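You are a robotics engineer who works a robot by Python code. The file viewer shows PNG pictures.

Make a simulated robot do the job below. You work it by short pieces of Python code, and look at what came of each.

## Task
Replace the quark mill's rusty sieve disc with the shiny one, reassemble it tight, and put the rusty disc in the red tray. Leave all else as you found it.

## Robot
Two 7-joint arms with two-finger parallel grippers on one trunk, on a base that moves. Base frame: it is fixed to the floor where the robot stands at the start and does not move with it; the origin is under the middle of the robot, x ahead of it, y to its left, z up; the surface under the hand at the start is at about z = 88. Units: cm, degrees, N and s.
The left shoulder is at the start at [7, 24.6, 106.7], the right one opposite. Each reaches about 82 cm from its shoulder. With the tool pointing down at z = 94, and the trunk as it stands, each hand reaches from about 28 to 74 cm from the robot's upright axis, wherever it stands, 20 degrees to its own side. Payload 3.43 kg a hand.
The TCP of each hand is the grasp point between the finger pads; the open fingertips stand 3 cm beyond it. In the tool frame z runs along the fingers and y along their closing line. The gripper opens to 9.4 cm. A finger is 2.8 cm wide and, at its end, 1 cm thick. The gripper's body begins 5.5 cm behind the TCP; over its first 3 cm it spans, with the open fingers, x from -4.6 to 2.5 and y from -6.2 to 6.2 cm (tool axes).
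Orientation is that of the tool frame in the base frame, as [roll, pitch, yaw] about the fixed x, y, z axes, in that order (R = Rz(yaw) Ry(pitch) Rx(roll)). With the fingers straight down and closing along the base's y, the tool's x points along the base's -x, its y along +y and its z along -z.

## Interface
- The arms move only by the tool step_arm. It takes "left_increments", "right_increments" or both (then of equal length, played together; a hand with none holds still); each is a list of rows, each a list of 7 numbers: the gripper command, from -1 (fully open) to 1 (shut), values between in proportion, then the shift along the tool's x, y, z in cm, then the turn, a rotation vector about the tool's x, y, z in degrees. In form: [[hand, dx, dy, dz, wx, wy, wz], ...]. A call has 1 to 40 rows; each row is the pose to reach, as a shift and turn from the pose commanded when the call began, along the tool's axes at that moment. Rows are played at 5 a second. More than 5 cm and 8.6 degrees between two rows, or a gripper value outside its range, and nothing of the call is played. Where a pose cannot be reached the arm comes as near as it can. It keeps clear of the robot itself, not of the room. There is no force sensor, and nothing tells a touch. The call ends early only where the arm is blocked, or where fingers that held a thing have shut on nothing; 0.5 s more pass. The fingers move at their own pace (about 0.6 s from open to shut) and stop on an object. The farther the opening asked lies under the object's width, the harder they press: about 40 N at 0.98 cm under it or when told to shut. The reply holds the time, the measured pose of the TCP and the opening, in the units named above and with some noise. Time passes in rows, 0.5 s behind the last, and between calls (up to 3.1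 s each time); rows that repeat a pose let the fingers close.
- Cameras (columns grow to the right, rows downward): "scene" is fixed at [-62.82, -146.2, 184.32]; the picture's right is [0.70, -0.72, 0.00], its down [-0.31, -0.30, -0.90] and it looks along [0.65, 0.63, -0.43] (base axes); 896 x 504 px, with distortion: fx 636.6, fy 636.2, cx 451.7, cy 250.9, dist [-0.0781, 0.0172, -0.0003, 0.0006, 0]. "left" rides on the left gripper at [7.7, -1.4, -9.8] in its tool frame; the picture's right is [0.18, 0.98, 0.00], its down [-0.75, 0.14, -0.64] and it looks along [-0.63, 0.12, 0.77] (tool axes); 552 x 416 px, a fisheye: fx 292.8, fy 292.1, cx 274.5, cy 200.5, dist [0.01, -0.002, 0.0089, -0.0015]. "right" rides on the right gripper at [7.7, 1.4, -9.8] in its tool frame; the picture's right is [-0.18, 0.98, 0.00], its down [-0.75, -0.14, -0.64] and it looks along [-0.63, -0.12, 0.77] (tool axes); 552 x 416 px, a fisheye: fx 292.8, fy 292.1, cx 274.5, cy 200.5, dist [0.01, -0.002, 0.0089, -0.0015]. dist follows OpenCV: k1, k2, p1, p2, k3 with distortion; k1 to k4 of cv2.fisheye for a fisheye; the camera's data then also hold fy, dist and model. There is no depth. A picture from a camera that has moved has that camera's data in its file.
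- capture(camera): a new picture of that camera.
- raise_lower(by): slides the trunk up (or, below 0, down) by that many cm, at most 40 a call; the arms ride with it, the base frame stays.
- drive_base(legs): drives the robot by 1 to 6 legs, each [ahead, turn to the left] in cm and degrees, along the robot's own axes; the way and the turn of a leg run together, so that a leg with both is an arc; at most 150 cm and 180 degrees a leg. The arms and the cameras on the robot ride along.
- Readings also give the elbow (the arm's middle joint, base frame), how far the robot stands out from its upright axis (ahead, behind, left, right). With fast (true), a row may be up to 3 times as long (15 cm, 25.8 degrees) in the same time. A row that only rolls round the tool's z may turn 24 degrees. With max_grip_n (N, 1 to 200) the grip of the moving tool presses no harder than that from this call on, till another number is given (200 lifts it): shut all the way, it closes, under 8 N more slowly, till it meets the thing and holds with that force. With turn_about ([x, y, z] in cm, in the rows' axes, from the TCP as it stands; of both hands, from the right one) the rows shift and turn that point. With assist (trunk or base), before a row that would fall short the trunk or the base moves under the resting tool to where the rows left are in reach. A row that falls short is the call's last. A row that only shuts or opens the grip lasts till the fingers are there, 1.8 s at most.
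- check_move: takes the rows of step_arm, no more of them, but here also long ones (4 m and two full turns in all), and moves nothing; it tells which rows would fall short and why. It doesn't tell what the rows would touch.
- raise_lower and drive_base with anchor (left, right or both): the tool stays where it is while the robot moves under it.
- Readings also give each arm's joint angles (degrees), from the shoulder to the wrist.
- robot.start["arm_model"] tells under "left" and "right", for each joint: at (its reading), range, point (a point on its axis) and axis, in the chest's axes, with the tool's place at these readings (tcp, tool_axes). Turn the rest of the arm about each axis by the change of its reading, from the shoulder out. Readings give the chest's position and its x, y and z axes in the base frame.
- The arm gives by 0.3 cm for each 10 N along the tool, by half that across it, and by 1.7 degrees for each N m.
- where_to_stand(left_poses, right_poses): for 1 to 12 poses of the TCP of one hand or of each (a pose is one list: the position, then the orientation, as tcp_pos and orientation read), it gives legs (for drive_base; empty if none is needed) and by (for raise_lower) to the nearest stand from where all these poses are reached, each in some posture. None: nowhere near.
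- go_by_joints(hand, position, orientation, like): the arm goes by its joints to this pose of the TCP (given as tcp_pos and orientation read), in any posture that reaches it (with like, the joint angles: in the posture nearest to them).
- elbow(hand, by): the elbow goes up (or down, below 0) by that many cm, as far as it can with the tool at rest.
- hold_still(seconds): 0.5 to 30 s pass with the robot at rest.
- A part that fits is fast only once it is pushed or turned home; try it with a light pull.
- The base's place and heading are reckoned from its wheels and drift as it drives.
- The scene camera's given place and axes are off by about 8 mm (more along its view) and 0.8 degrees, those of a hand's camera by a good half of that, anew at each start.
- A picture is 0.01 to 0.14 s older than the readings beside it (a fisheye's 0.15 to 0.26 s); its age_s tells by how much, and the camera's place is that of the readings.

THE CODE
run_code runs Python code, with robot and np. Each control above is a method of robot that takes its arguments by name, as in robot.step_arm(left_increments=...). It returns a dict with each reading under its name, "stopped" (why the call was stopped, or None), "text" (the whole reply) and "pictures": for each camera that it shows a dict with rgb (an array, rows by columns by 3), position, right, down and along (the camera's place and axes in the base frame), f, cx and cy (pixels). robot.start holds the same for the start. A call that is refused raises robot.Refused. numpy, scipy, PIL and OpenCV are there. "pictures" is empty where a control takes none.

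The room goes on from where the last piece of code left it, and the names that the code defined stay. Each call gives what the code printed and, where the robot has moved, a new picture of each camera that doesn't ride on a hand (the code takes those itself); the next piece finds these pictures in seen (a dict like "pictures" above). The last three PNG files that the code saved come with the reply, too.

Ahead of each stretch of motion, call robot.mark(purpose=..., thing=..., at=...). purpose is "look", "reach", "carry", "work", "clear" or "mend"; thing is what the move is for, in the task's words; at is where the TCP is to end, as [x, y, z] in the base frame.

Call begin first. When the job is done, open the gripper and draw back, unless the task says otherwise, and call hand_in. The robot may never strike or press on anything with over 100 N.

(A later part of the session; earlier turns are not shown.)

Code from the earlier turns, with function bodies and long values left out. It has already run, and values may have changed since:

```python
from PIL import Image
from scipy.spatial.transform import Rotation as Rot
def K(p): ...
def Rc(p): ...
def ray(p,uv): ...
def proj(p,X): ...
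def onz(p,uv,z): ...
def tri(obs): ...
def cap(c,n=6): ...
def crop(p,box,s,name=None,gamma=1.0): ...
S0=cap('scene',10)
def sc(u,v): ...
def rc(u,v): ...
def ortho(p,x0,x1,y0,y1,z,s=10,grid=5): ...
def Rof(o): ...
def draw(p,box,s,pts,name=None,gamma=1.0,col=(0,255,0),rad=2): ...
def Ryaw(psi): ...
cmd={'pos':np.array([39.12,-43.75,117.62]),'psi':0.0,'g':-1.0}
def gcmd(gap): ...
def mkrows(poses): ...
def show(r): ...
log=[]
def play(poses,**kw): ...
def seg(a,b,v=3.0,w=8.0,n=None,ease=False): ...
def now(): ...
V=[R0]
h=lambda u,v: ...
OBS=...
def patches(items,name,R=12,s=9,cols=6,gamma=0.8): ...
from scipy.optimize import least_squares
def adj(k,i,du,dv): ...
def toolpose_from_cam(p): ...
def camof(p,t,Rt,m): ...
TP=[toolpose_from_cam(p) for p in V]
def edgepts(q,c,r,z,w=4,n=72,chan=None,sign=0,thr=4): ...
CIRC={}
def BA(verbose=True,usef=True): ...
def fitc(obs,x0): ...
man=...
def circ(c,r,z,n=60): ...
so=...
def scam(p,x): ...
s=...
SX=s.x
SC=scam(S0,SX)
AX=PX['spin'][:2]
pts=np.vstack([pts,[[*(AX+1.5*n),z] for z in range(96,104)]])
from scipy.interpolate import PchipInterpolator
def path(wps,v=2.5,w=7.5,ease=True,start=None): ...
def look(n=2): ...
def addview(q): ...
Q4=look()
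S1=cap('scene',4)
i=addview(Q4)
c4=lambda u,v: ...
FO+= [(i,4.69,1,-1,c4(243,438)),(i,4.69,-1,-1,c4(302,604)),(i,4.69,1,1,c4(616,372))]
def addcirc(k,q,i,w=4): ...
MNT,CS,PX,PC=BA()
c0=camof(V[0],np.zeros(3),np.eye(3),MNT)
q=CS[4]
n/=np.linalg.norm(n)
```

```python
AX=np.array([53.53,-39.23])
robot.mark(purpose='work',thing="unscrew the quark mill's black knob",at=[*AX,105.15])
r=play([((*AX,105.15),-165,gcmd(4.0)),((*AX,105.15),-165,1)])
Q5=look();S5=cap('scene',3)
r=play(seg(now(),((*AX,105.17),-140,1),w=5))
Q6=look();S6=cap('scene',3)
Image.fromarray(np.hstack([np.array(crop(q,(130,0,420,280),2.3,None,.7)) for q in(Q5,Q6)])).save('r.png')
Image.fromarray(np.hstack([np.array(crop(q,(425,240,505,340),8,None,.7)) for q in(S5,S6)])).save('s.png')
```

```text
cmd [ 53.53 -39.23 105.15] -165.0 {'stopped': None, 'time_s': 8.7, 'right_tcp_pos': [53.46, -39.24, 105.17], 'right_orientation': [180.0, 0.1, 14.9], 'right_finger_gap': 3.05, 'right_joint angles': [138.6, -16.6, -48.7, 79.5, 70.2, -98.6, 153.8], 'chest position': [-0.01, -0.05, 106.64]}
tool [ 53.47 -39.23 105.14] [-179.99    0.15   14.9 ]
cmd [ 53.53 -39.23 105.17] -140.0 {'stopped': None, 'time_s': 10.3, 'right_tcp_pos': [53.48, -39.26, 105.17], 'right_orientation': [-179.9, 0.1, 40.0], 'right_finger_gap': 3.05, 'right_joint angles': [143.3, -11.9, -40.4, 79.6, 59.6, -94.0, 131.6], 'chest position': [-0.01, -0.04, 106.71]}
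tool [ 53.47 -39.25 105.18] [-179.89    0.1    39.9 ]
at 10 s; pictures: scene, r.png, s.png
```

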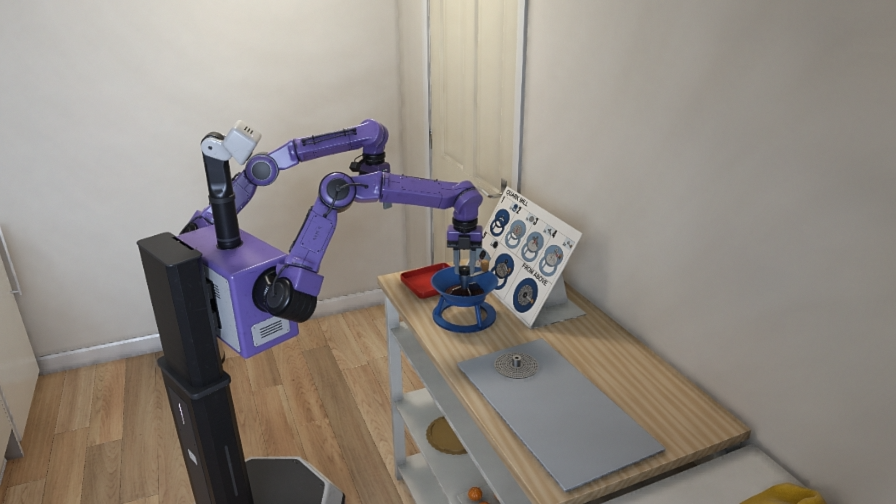

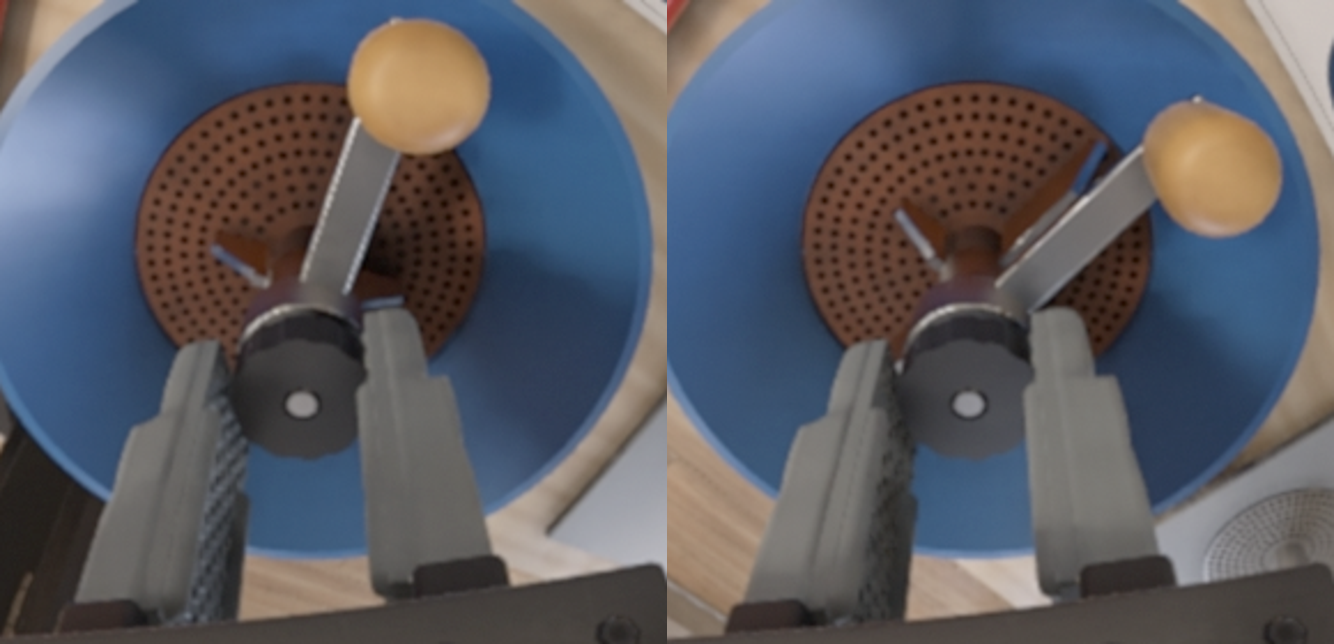

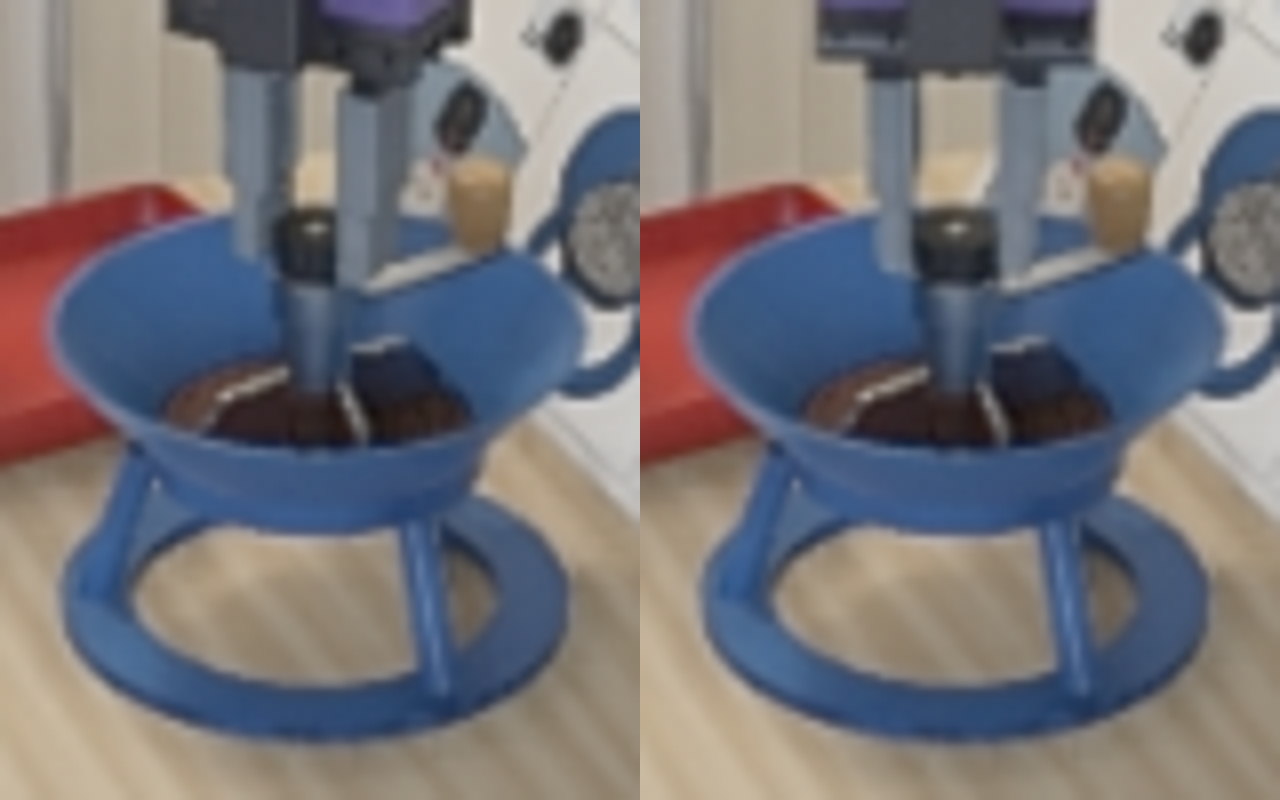

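```python
try:
    r=play(seg(now(),((*AX,105.26),0,1),w=14))
except robot.Refused as e:
    print('refused',e)
    r=play(seg(now(),((*AX,105.26),0,1),w=8.4))
Q7=look();S7=cap('scene',3)
def side(qs,box,s,name,g=.7): Image.fromarray(np.hstack([np.array(crop(q,box,s,None,g)) for q in qs])).save(name)
side((Q5,Q6,Q7),(215,115,305,210),5,'n.png',.55)
side((Q6,Q7),(130,0,420,280),2.3,'r.png')
side((S6,S7),(425,240,505,340),8,'s.png')
```

```text
cmd [ 53.53 -39.23 105.26] 0.0 {'stopped': None, 'time_s': 12.8, 'right_tcp_pos': [53.56, -39.19, 105.23], 'right_orientation': [-179.9, 0.2, 180.0], 'right_finger_gap': 3.05, 'right_joint angles': [152.7, 3.7, -20.1, 79.7, 31.7, -87.0, 4.0], 'chest position': [0.03, -0.02, 106.65]}
tool [ 53.61 -39.14 105.19] [-179.89    0.14  179.98]
at 13 s; pictures: scene, n.png, r.png, s.png
```

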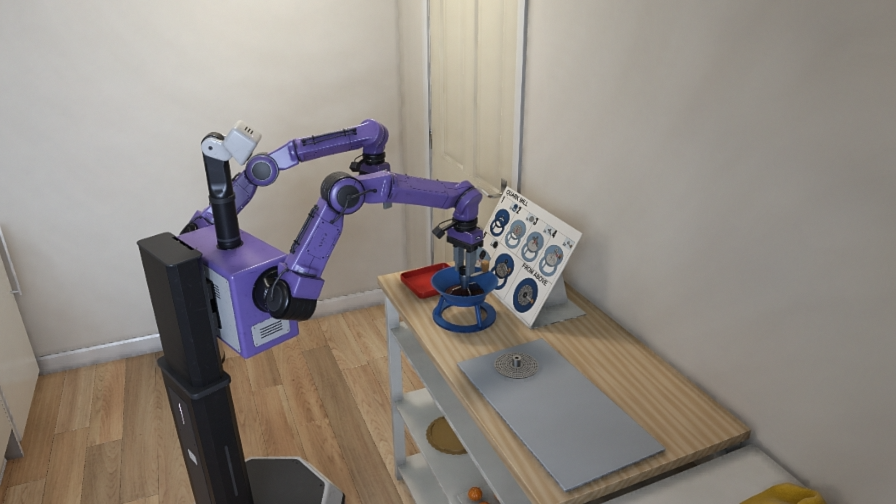

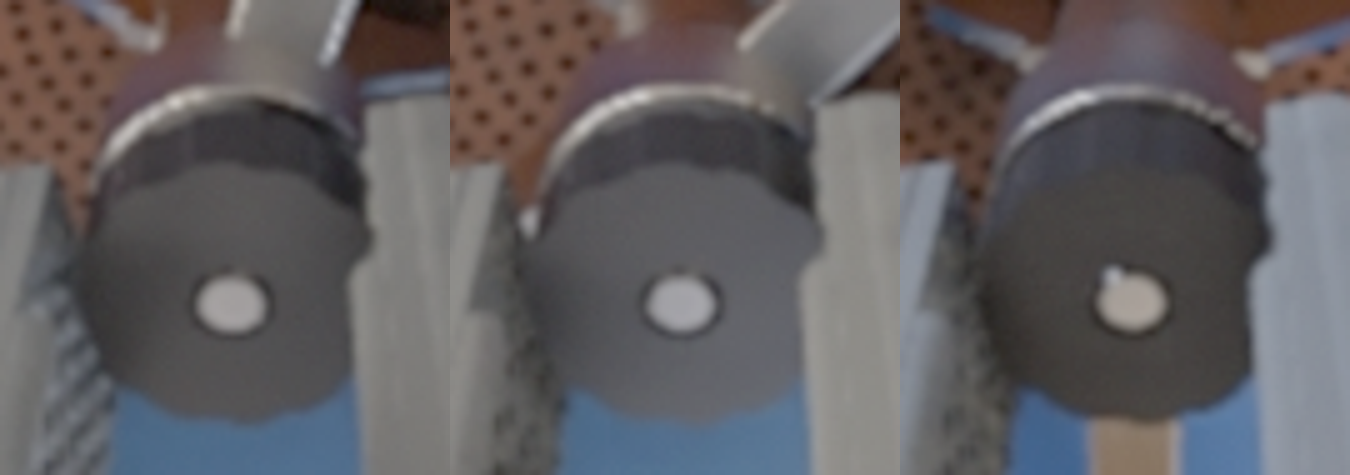

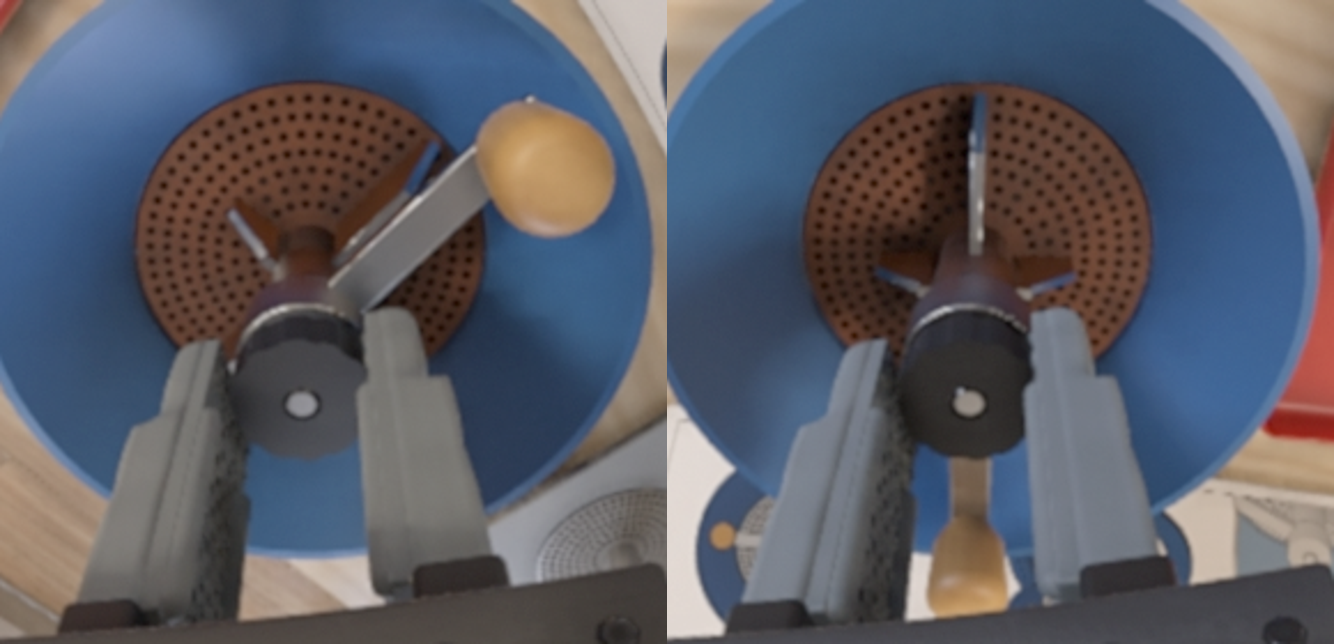

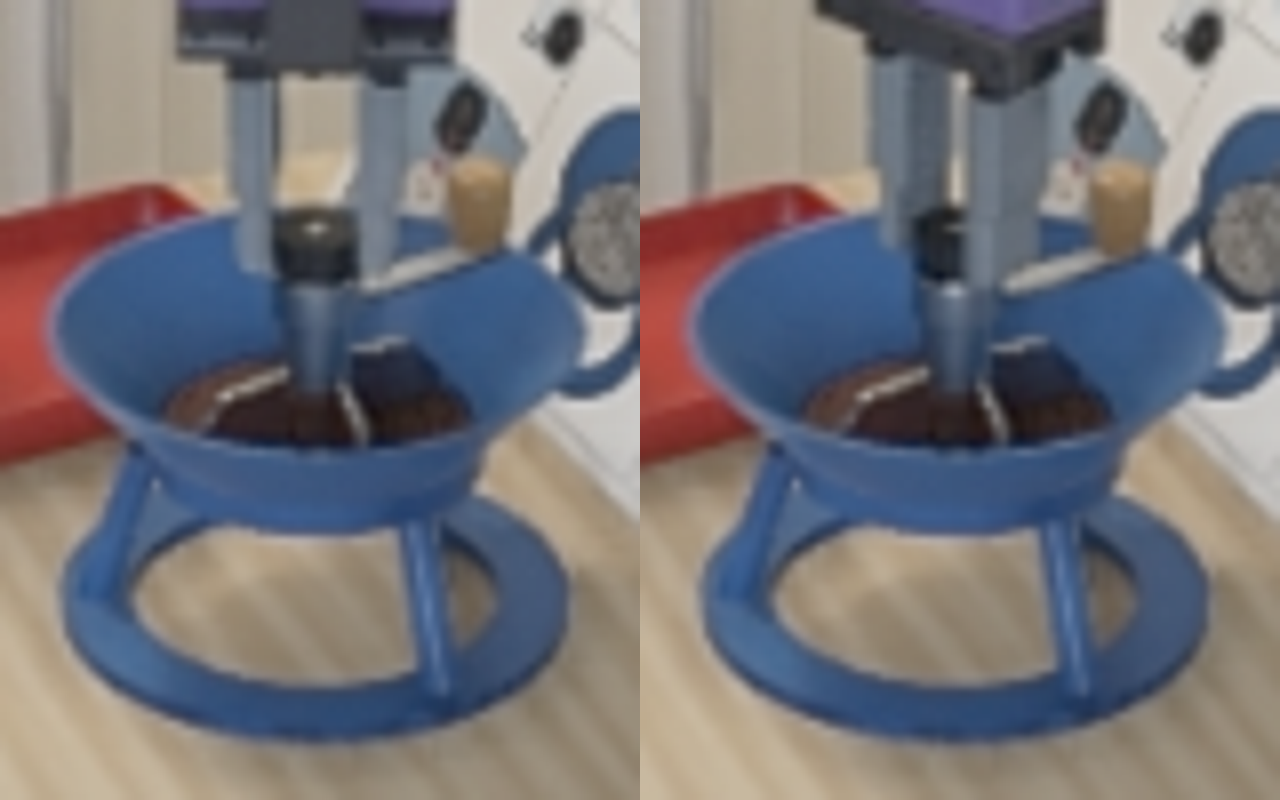

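```python
def spot(q,c=(261,175),R=11):
    g=q['rgbf'].mean(2)[c[1]-R:c[1]+R+1,c[0]-R:c[0]+R+1];lo=np.percentile(g,30);hi=np.median(g[R-3:R+4,R-3:R+4])
    w=np.clip((g-lo)/(hi-lo),0,1);w[w<.25]=0;yy,xx=np.mgrid[-R:R+1,-R:R+1]
    return np.array([c[0]+(w*xx).sum()/w.sum(),c[1]+(w*yy).sum()/w.sum(),np.sqrt(w.sum()/np.pi)])
def toolcam(q):
    c=camof(q,np.zeros(3),np.eye(3),MNT);return c
def rimtool(q,k='rim'):
    c=PC[k];pts=edgepts(q,c[:2],c[3],c[2],w=6,n=120,chan=[-.5,0,.5],sign={'rim':-1,'rusty':1}[k],thr=5)
    P=onz(q,pts,c[2]);d=np.hypot(*(P[:,:2]-c[:2]).T)-c[3];pts=pts[np.abs(d-np.median(d))<.3]
    tc=toolcam(q)
    s=least_squares(lambda x:np.hypot(*(onz(tc,pts,x[2])[:,:2]-x[:2]).T)-c[3],[0,0,6],loss='soft_l1',f_scale=.03);return s.x
r=play(seg(now(),((*AX,105.45),160,1),w=16))
Q8=look();S8=cap('scene',3)
for q in(Q5,Q6,Q7,Q8):print(spot(q),rimtool(q),rimtool(q,'rusty'))
side((Q5,Q7,Q8),(215,115,305,210),5,'n.png',.55)
side((Q7,Q8),(130,0,420,280),2.3,'r.png')
side((S7,S8),(425,240,505,340),8,'s.png')
```

```text
cmd [ 53.53 -39.23 105.45] 160.0 {'stopped': None, 'time_s': 15.4, 'right_tcp_pos': [53.54, -39.17, 105.27], 'right_orientation': [179.9, 0.3, -19.9], 'right_finger_gap': 3.05, 'right_joint angles': [154.2, 34.3, 13.6, 79.4, -7.6, -97.2, -125.3], 'chest position': [-0.01, -0.02, 106.72]}
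tool [ 53.48 -39.15 105.27] [179.85   0.26 -19.95]
[260.85 175.47   5.47] [0.03 0.01 5.71] [0.04 0.02 9.87]
[260.92 175.32   5.35] [0.02 0.02 5.74] [0.03 0.02 9.88]
[260.71 174.54   5.67] [0.03 0.05 5.8 ] [0.03 0.03 9.93]
[261.04 174.28   5.47] [ 0.03 -0.01  5.84] [ 0.03  0.01 10.01]
at 15 s; pictures: scene, n.png, r.png, s.png
```

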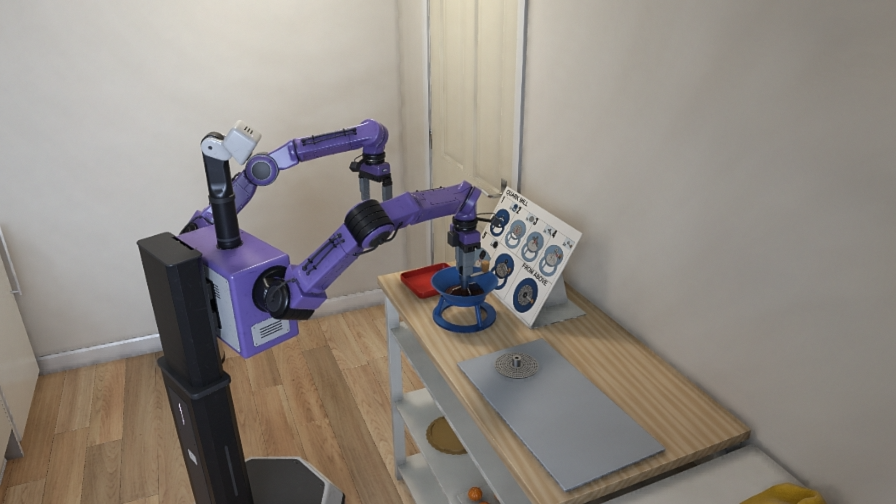

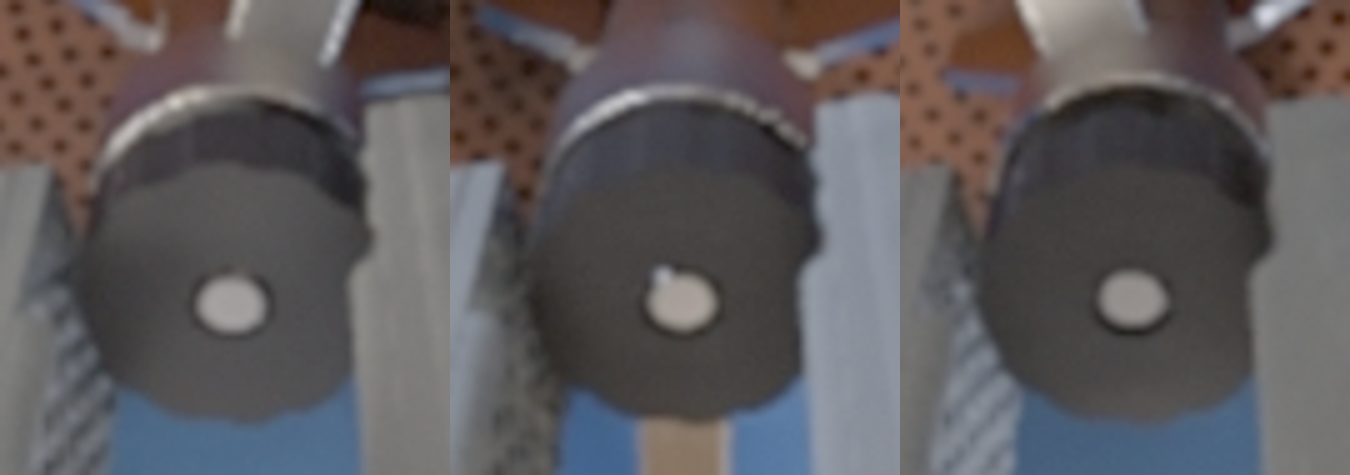

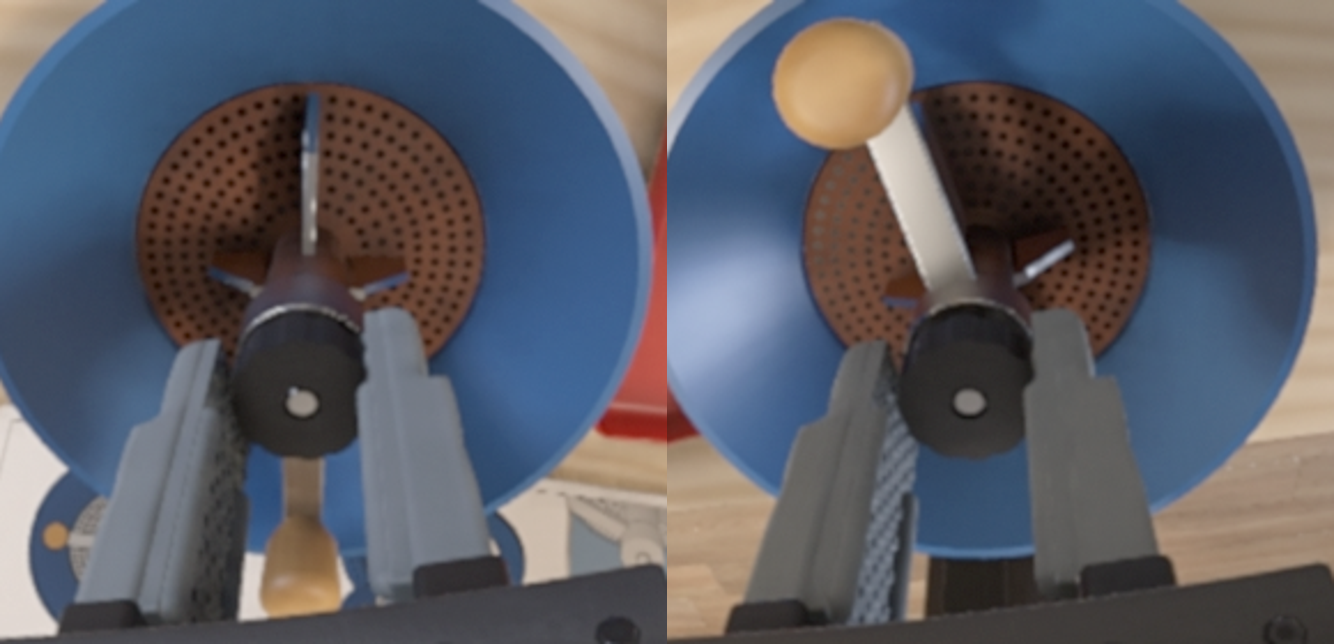

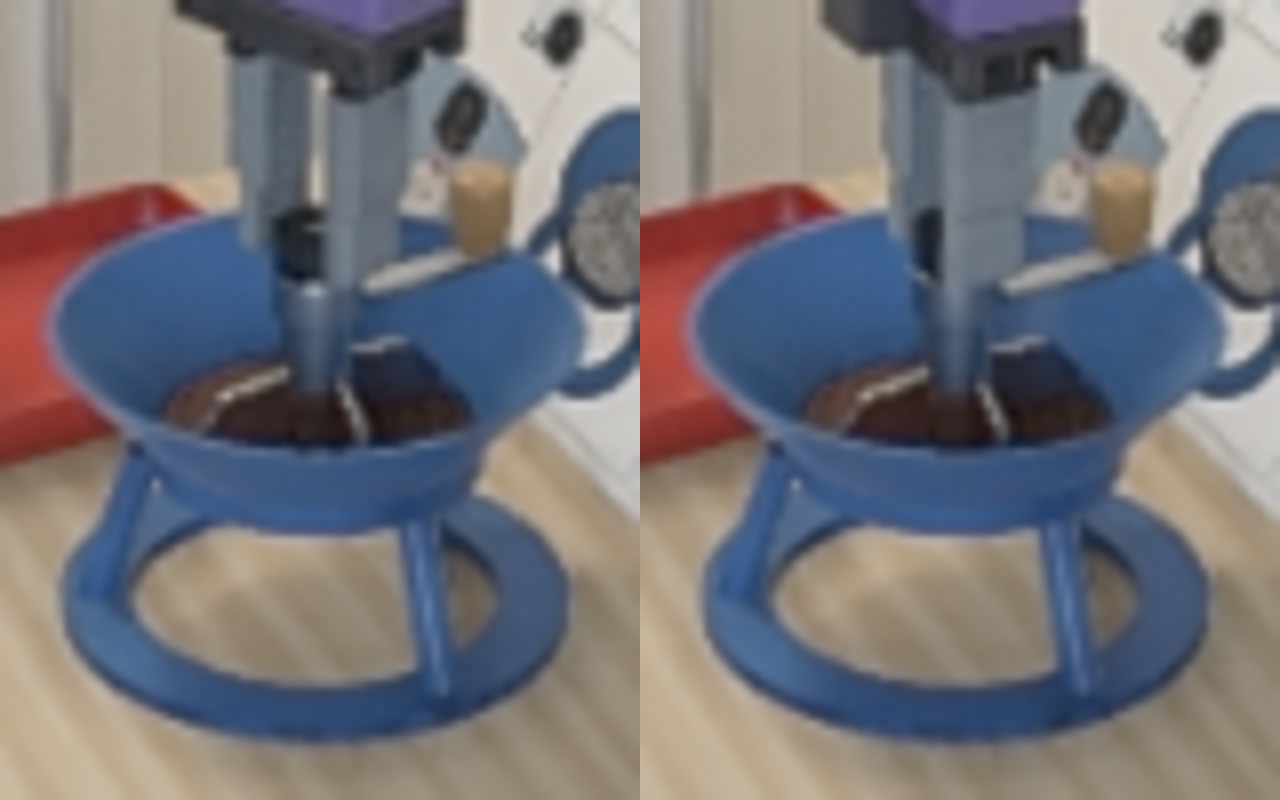

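```python
def rise(q):
    a=rimtool(q);b=rimtool(q,'rusty');print('rim',a,b,spot(q));return ((a[2]-5.71)+(b[2]-9.87))/2
r=play(seg(now(),((*AX,105.47),195,1),w=12))
Q9=look();d=rise(Q9);print('rise',d,'cmd',cmd['pos'][2]-105.15,r['right_elbow'])
if r['stopped'] is None and d<0.23:
    go=gcmd(4.4)
    a=((*AX,105.35),195,go);b=((*AX,105.29),-165,go)
    r=play([(cmd['pos'].copy(),195,go)]+seg(a,b,w=21))
    Q10=look();print(rise(Q10))
    side((Q9,Q10),(130,0,420,280),2.3,'r.png')
```

```text
cmd [ 53.53 -39.23 105.47] 195.0 {'stopped': None, 'time_s': 16.6, 'right_tcp_pos': [53.53, -39.2, 105.29], 'right_orientation': [179.9, 0.2, 15.2], 'right_finger_gap': 3.05, 'right_joint angles': [151.9, 40.8, 22.2, 79.7, -13.9, -102.1, -153.9], 'chest position': [0.03, -0.03, 106.72]}
tool [ 53.51 -39.17 105.2 ] [179.89   0.12  15.21]
rim [ 0.02 -0.01  5.85] [0.02 0.   9.99] [260.92 174.12   5.37]
rise 0.13049908847411062 cmd 0.3199999999999932 [20.11, -42.56, 125.46]
cmd [ 53.53 -39.23 105.29] -165.0 {'stopped': None, 'time_s': 21.3, 'right_tcp_pos': [53.59, -39.19, 105.28], 'right_orientation': [-179.8, 0.0, 14.9], 'right_finger_gap': 4.36, 'right_joint angles': [142.3, -13.0, -42.3, 79.4, 62.4, -95.2, 155.9], 'chest position': [0.09, 0.03, 106.71]}
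tool [ 53.52 -39.23 105.24] [-179.85    0.02   14.87]
rim [-0.07  0.05  5.86] [-0.06  0.07  9.98] [261.7  174.81   5.33]
0.12965539460379283
at 21 s; pictures: scene, r.png
```

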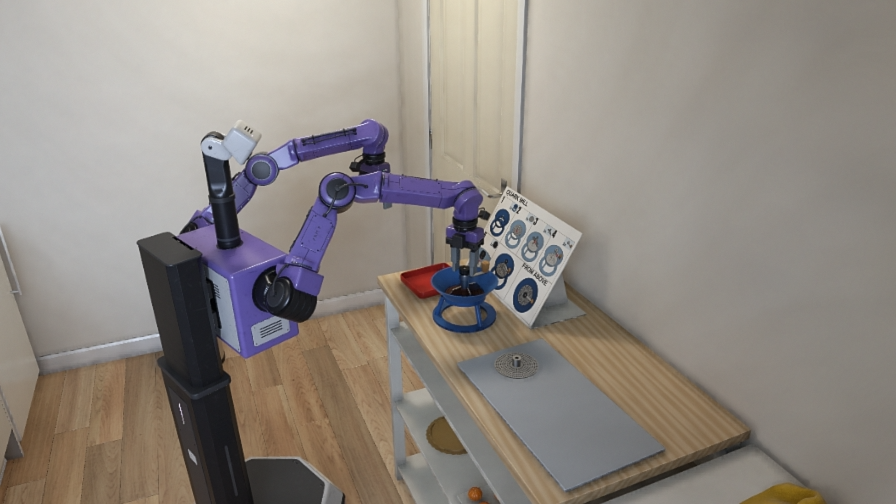

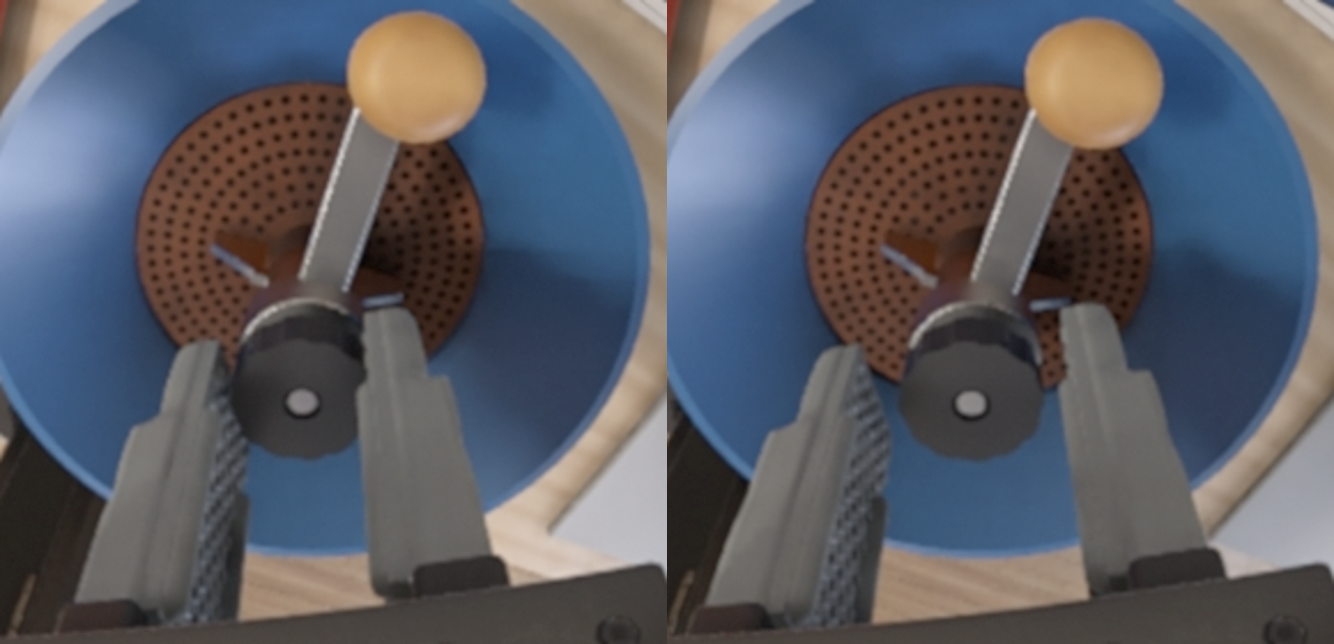

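```python
turns=1
def unscrew():
    global turns,QL
    z0=105.15+.125*turns
    first=True
    for ps,dz in((15,.0625),(195,.125)):
        rows=[]
        if first:
            a=((*AX,z0),-165,1);b=((*AX,z0+.18),-105,1)
            rows=[(cmd['pos'].copy(),-165,1)]+seg(a,b,w=15)+seg(b,((*AX,z0+.18+dz),ps,1),w=18)
        else: rows=seg(now(),((*AX,z0+.18+dz),ps,1),w=18)
        first=False
        r=play(rows);QL=look();d=rise(QL);turns+=.5
        print('turns',turns,'rise',d,'thread',.125*turns,'cmd',cmd['pos'][2]-105.15)
        if r['stopped'] or d>.125*turns+.09: return True
    return False
free=unscrew();print(free)
side((Q9,QL),(130,0,420,280),2.3,'r.png')
```

```text
cmd [ 53.53 -39.23 105.52] 15.0 {'stopped': None, 'time_s': 24.5, 'right_tcp_pos': [53.56, -39.19, 105.32], 'right_orientation': [-179.9, 0.1, -164.9], 'right_finger_gap': 3.08, 'right_joint angles': [153.4, 5.6, -17.9, 79.7, 28.6, -87.1, -9.2], 'chest position': [0.07, 0.04, 106.65]}
tool [ 53.56 -39.23 105.35] [-179.89   -0.01 -164.85]
rim [-0.09  0.05  5.88] [-0.07  0.03 10.04] [261.23 174.61   5.45]
turns 1.5 rise 0.16948121606056565 thread 0.1875 cmd 0.3675000000000068
cmd [ 53.53 -39.23 105.58] 195.0 {'stopped': None, 'time_s': 27.1, 'right_tcp_pos': [53.52, -39.18, 105.43], 'right_orientation': [179.7, 0.0, 15.2], 'right_finger_gap': 3.08, 'right_joint angles': [151.8, 40.9, 22.8, 79.7, -14.4, -102.4, -153.5], 'chest position': [0.07, 0.05, 106.66]}
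tool [ 53.51 -39.2  105.42] [179.67  -0.    15.23]
rim [-0.07 -0.05  5.95] [-0.07 -0.03 10.1 ] [261.31 173.87   5.36]
turns 2.0 rise 0.23316693318639503 thread 0.25 cmd 0.4300000000000068
False
at 27 s; pictures: scene, r.png
```

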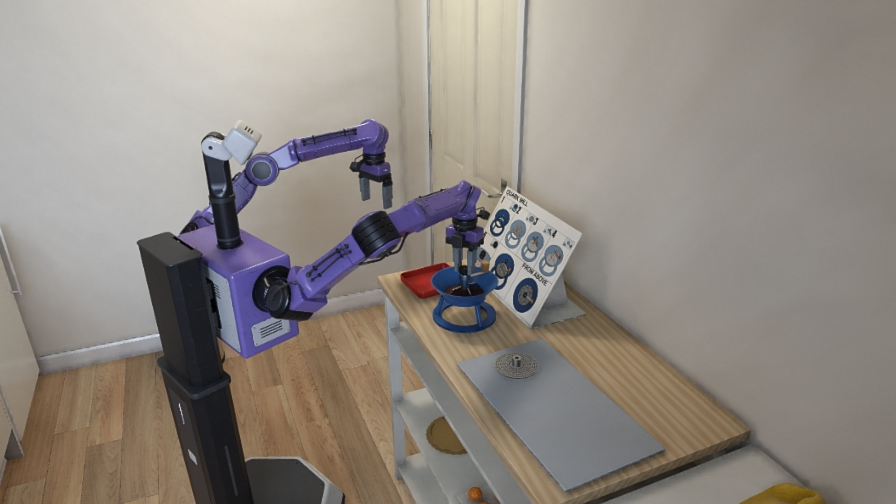

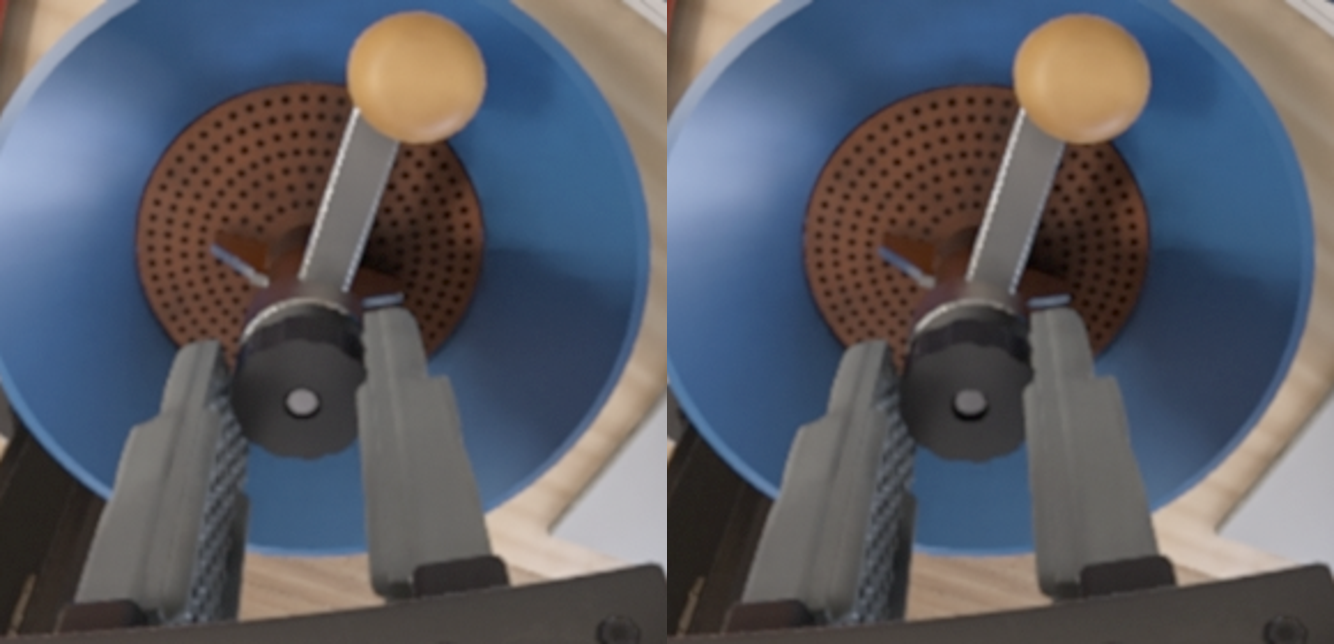

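```python
def rewind():
    global QO
    go=gcmd(4.4);z0=105.15+.125*turns
    r=play([(cmd['pos'].copy(),cmd['psi'],go)]+seg(((*AX,z0+.05),cmd['psi'],go),((*AX,z0),-165,go),w=21))
    QO=look();print(rise(QO));return r
QP=QL
r=rewind()
if not r['stopped']:
    free=unscrew();print(free)
side((QP,QO,QL),(215,115,305,210),5,'n.png',.55)
```

```text
cmd [ 53.53 -39.23 105.4 ] -165.0 {'stopped': None, 'time_s': 31.8, 'right_tcp_pos': [53.55, -39.43, 105.36], 'right_orientation': [-179.7, 0.1, 14.9], 'right_finger_gap': 4.4, 'right_joint angles': [142.2, -13.0, -42.6, 79.2, 62.6, -95.6, 155.9], 'chest position': [0.04, 0.07, 106.62]}
tool [ 53.53 -39.39 105.41] [-179.77    0.08   14.89]
rim [-0.   -0.01  5.95] [ 0.01  0.   10.11] [259.96 173.04   5.35]
0.2389974521595617
cmd [ 53.53 -39.23 105.64] 15.0 {'stopped': None, 'time_s': 35.0, 'right_tcp_pos': [53.55, -39.21, 105.48], 'right_orientation': [-179.9, 0.1, -164.9], 'right_finger_gap': 3.09, 'right_joint angles': [153.4, 5.4, -18.2, 79.6, 29.0, -87.3, -9.1], 'chest position': [0.09, 0.07, 106.62]}
tool [ 53.54 -39.15 105.46] [-179.93    0.05 -164.95]
rim [-0.03  0.05  6.01] [-0.03  0.04 10.17] [261.37 172.88   5.13]
turns 2.5 rise 0.3019463235560029 thread 0.3125 cmd 0.4925000000000068
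cmd [ 53.53 -39.23 105.71] 195.0 {'stopped': None, 'time_s': 37.7, 'right_tcp_pos': [53.39, -39.26, 105.39], 'right_orientation': [-179.9, 0.1, 15.1], 'right_finger_gap': 3.09, 'right_joint angles': [152.2, 40.0, 21.5, 79.2, -12.8, -102.1, -154.4], 'chest position': [-0.03, -0.07, 106.61]}
tool [ 53.46 -39.24 105.42] [-179.89    0.11   15.01]
rim [-0.02  0.02  6.06] [-0.01  0.04 10.19] [262.78 173.18   7.91]
turns 3.0 rise 0.3332147779599457 thread 0.375 cmd 0.5550000000000068
False
at 38 s; pictures: scene, n.png
```

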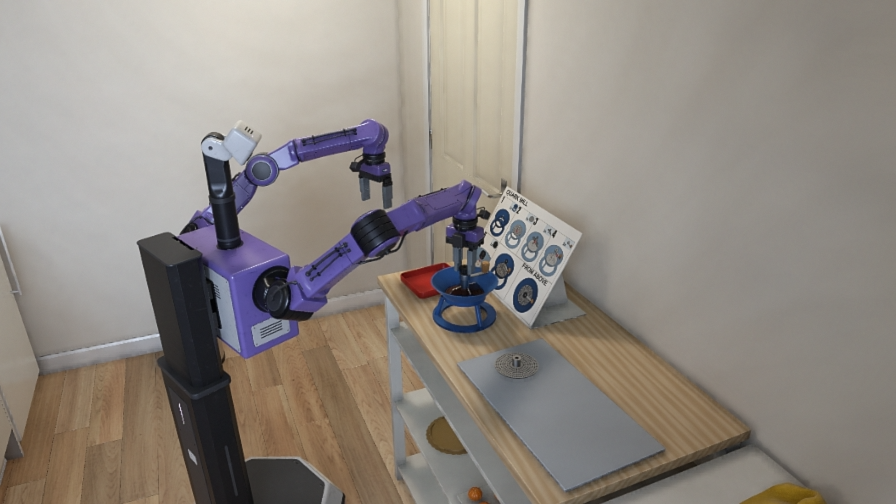

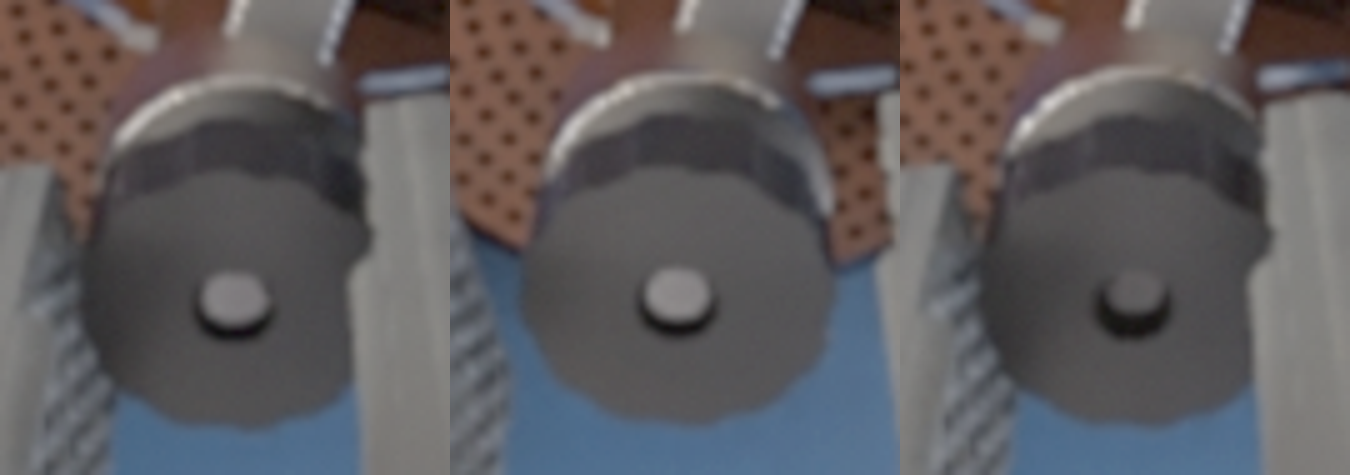

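```python
import time
dcur=0.345;PIT=.118
def rewind():
    global QO
    go=gcmd(4.4);z0=105.15+dcur
    r=play([(cmd['pos'].copy(),cmd['psi'],go)]+seg(((*AX,z0+.05),cmd['psi'],go),((*AX,z0),-165,go),w=21))
    QO=look(1);return r
def unscrew():
    global turns,QL,dcur
    z0=105.15+dcur
    a=((*AX,z0),-165,1);b=((*AX,z0+.2),-105,1)
    rows=[(cmd['pos'].copy(),-165,1)]+seg(a,b,w=15)+seg(b,((*AX,z0+.2+PIT),195,1),w=20)
    r=play(rows);QL=look();d=rise(QL);turns+=1
    print('turns',turns,'rise',d,'thread',dcur+PIT,'cmd',cmd['pos'][2]-105.15)
    fr=bool(r['stopped']) or abs(d-(dcur+PIT))>.08
    dcur=d;return fr
t0=time.time()
for k in range(2):
    QP=QL
    r=rewind()
    if r['stopped']:break
    free=unscrew()
    if free:break
print(free, time.time()-t0)
side((QP,QO,QL),(215,115,305,210),5,'n.png',.55)
```

```text
cmd [ 53.53 -39.23 105.5 ] -165.0 {'stopped': None, 'time_s': 42.3, 'right_tcp_pos': [53.4, -39.26, 105.39], 'right_orientation': [-180.0, 0.1, 14.9], 'right_finger_gap': 4.36, 'right_joint angles': [141.9, -13.6, -43.3, 79.3, 63.4, -95.9, 155.8], 'chest position': [-0.02, 0.08, 106.8]}
tool [ 53.46 -39.24 105.43] [179.99   0.11  14.82]
cmd [ 53.53 -39.23 105.81] 195.0 {'stopped': None, 'time_s': 47.2, 'right_tcp_pos': [53.6, -39.15, 105.72], 'right_orientation': [179.9, 0.1, 15.1], 'right_finger_gap': 3.08, 'right_joint angles': [152.0, 40.5, 22.4, 79.3, -13.5, -102.7, -153.6], 'chest position': [0.01, 0.1, 106.77]}
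tool [ 53.55 -39.16 105.64] [179.87   0.04  15.06]
rim [-0.01 -0.02  6.2 ] [-0.01 -0.01 10.35] [261.09 176.21   6.27]
turns 4.0 rise 0.4880022109365294 thread 0.46299999999999997 cmd 0.6629999999999967
cmd [ 53.53 -39.23 105.64] -165.0 {'stopped': None, 'time_s': 51.9, 'right_tcp_pos': [53.62, -39.16, 105.75], 'right_orientation': [-179.9, 0.0, 14.9], 'right_finger_gap': 4.35, 'right_joint angles': [142.5, -13.0, -42.7, 79.0, 62.7, -95.9, 156.2], 'chest position': [-0.01, 0.1, 106.76]}
tool [ 53.58 -39.2  105.71] [-179.87   -0.05   14.83]
cmd [ 53.53 -39.23 105.96] 195.0 {'stopped': None, 'time_s': 56.8, 'right_tcp_pos': [53.56, -39.21, 106.06], 'right_orientation': [179.9, 0.2, 15.0], 'right_finger_gap': 3.1, 'right_joint angles': [152.0, 39.9, 22.1, 78.5, -12.6, -103.1, -153.9], 'chest position': [-0.01, 0.1, 106.78]}
tool [ 53.55 -39.24 105.98] [179.86   0.17  14.99]
rim [-0.05 -0.06  6.5 ] [-0.05 -0.04 10.65] [260.99 175.57   6.39]
turns 5.0 rise 0.7833981959952365 thread 0.6060022109365294 cmd 0.8060022109365264
True 17.34885001182556
at 57 s; pictures: scene, n.png
```

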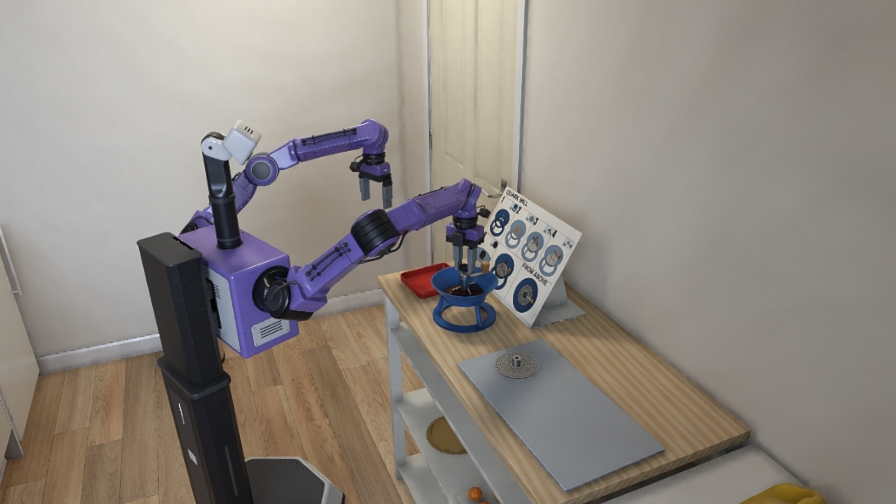

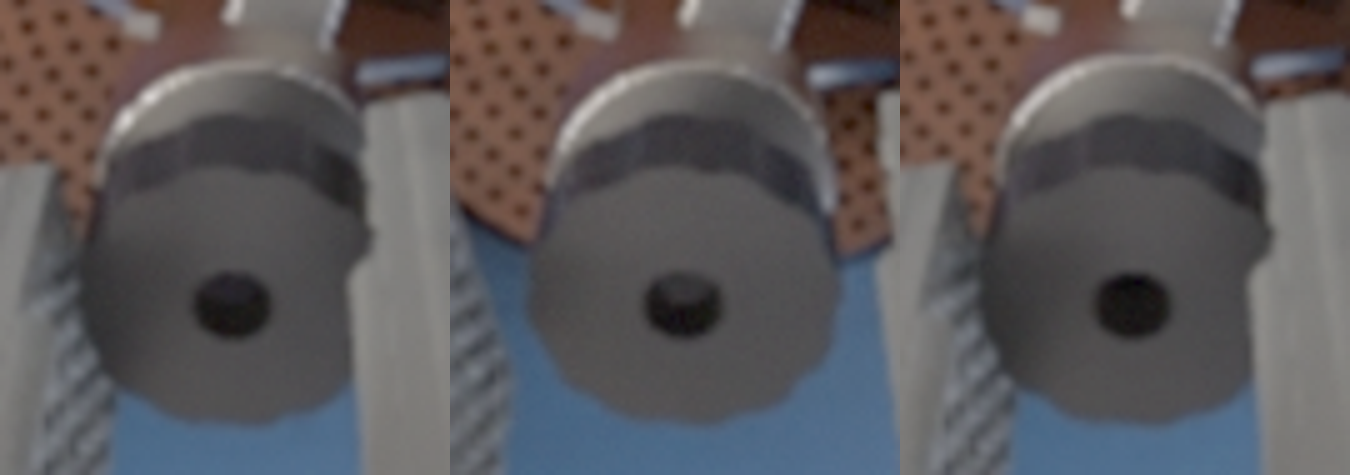

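```python
NUT=np.array([36.0,-59.3])
robot.mark(purpose='carry',thing="the mill's black knob, to the mat",at=[*NUT,92.0])
QN0=QL
r=play(seg(now(),((*AX,108.0),192,1),n=4,ease=True))
Q11=look();print(rise(Q11),cmd['pos'][2]-105.15);S11=cap('scene',4)
side((QN0,Q11),(130,0,420,280),2.3,'r.png')
crop(S11,(435,245,500,305),14,'s.png',.6)
```

```text
cmd [ 53.53 -39.23 108.  ] 192.0 {'stopped': None, 'time_s': 58.1, 'right_tcp_pos': [53.57, -39.27, 108.09], 'right_orientation': [-180.0, 0.2, 12.1], 'right_finger_gap': 3.1, 'right_joint angles': [152.9, 38.0, 21.6, 75.8, -9.0, -106.3, -150.9], 'chest position': [-0.01, 0.09, 106.78]}
tool [ 53.57 -39.28 108.07] [-179.98    0.18   12.07]
rim [-0.05  0.    8.65] [-0.04  0.01 12.74] [260.97 175.57   6.52]
2.905374486992042 2.8499999999999943
at 58 s; pictures: scene, r.png, s.png
```

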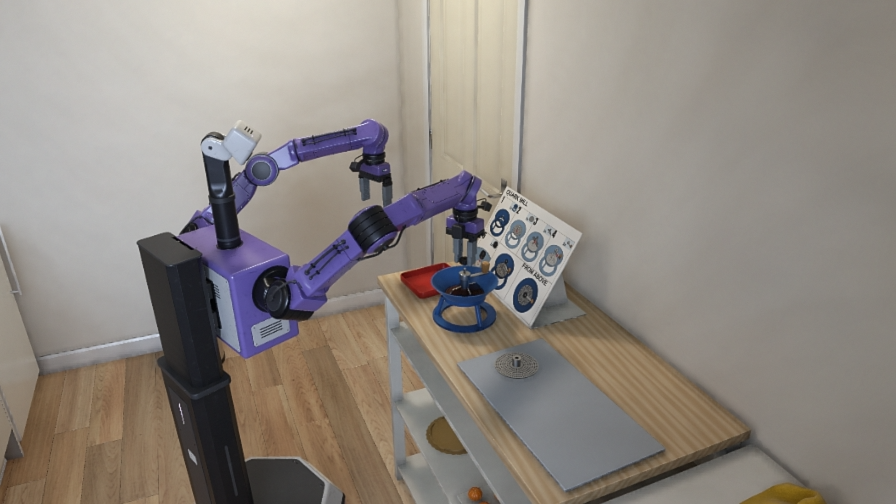

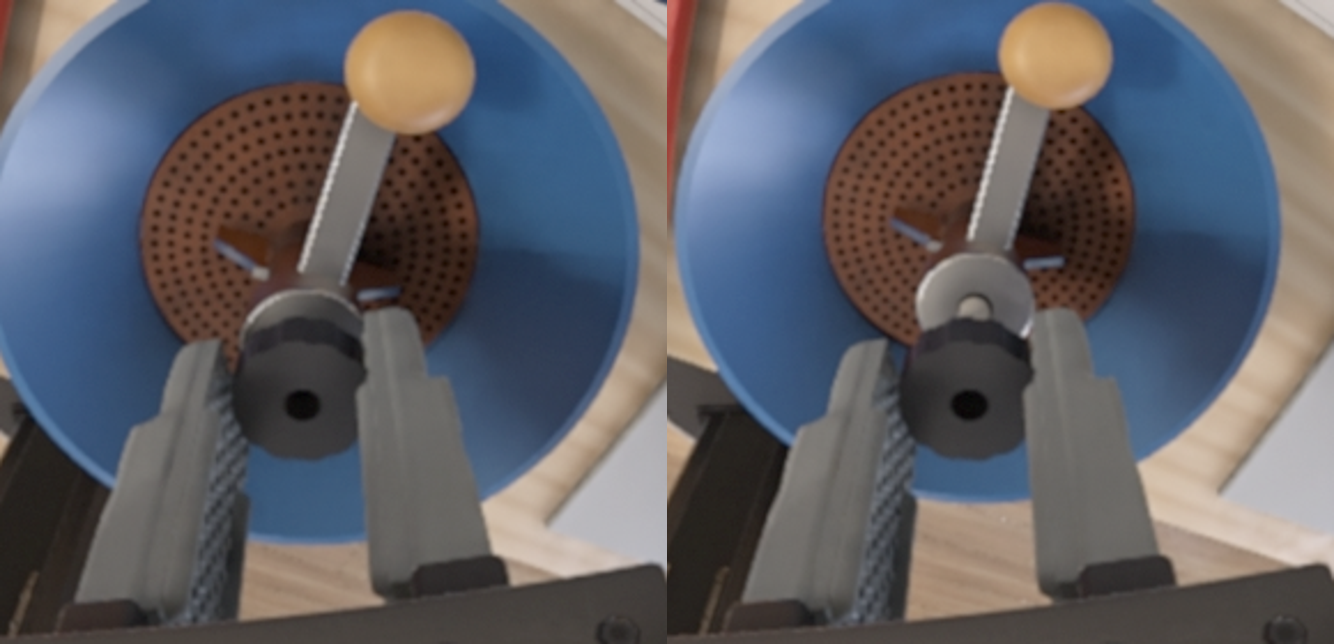

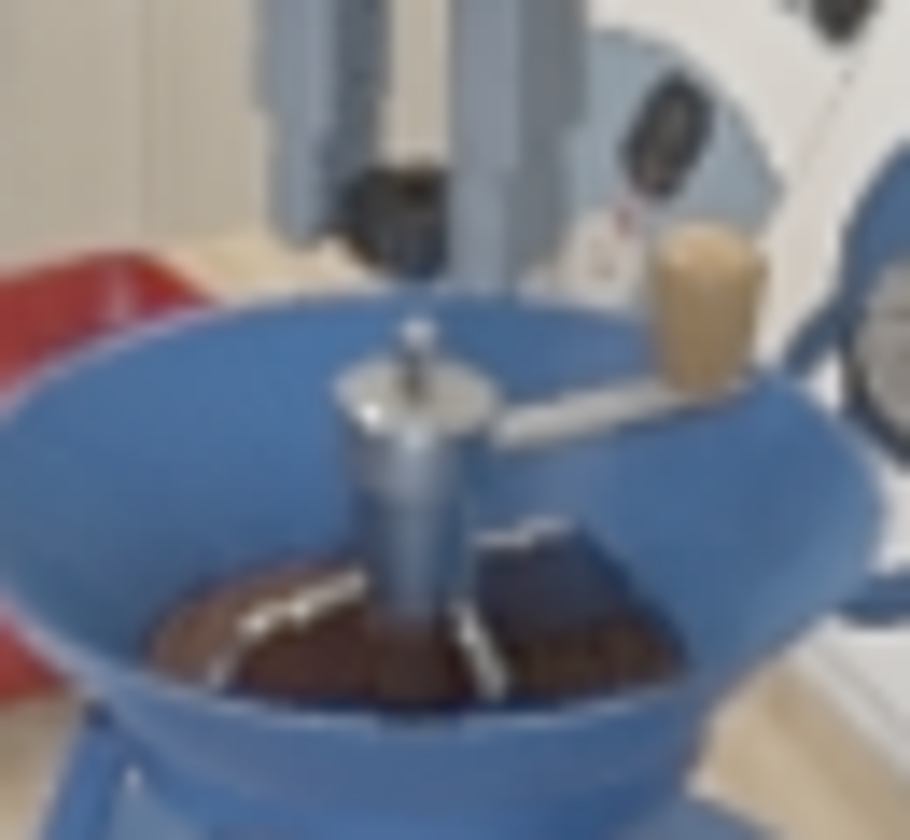

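```python
ps=path([((45,-50,106.5),150,1),((36.8,-58.5,98.5),108,1),((*NUT,94.5),100,1)])
print(robot.check_move(right_increments=mkrows(ps))['text'],len(ps))
r=play(ps)
Q12=look();S12=cap('scene',4)
c=PC['shiny']
draw(Q12,(0,0,552,416),2,proj(Q12,np.vstack([circ(c,c[3],c[2],30),PX['hub'],PX['mat1'],PX['mat2'],PX['bc'],PX['spin'],PX['fa']])),'r.png',.8)
crop(S12,(450,320,550,390),10,'s.png',.6)
```

```text
every row is in reach 14
cmd [ 36.  -59.3  94.5] 100.0 {'stopped': None, 'time_s': 61.4, 'right_tcp_pos': [36.05, -59.43, 94.68], 'right_orientation': [-179.9, 0.1, -80.0], 'right_finger_gap': 3.1, 'right_joint angles': [146.3, 105.6, 56.5, 97.4, -40.7, -148.1, -45.9], 'chest position': [-0.12, -0.06, 106.59]}
tool [ 35.96 -59.35  94.65] [-179.93    0.06  -80.  ]
at 61 s; pictures: scene, r.png, s.png
```

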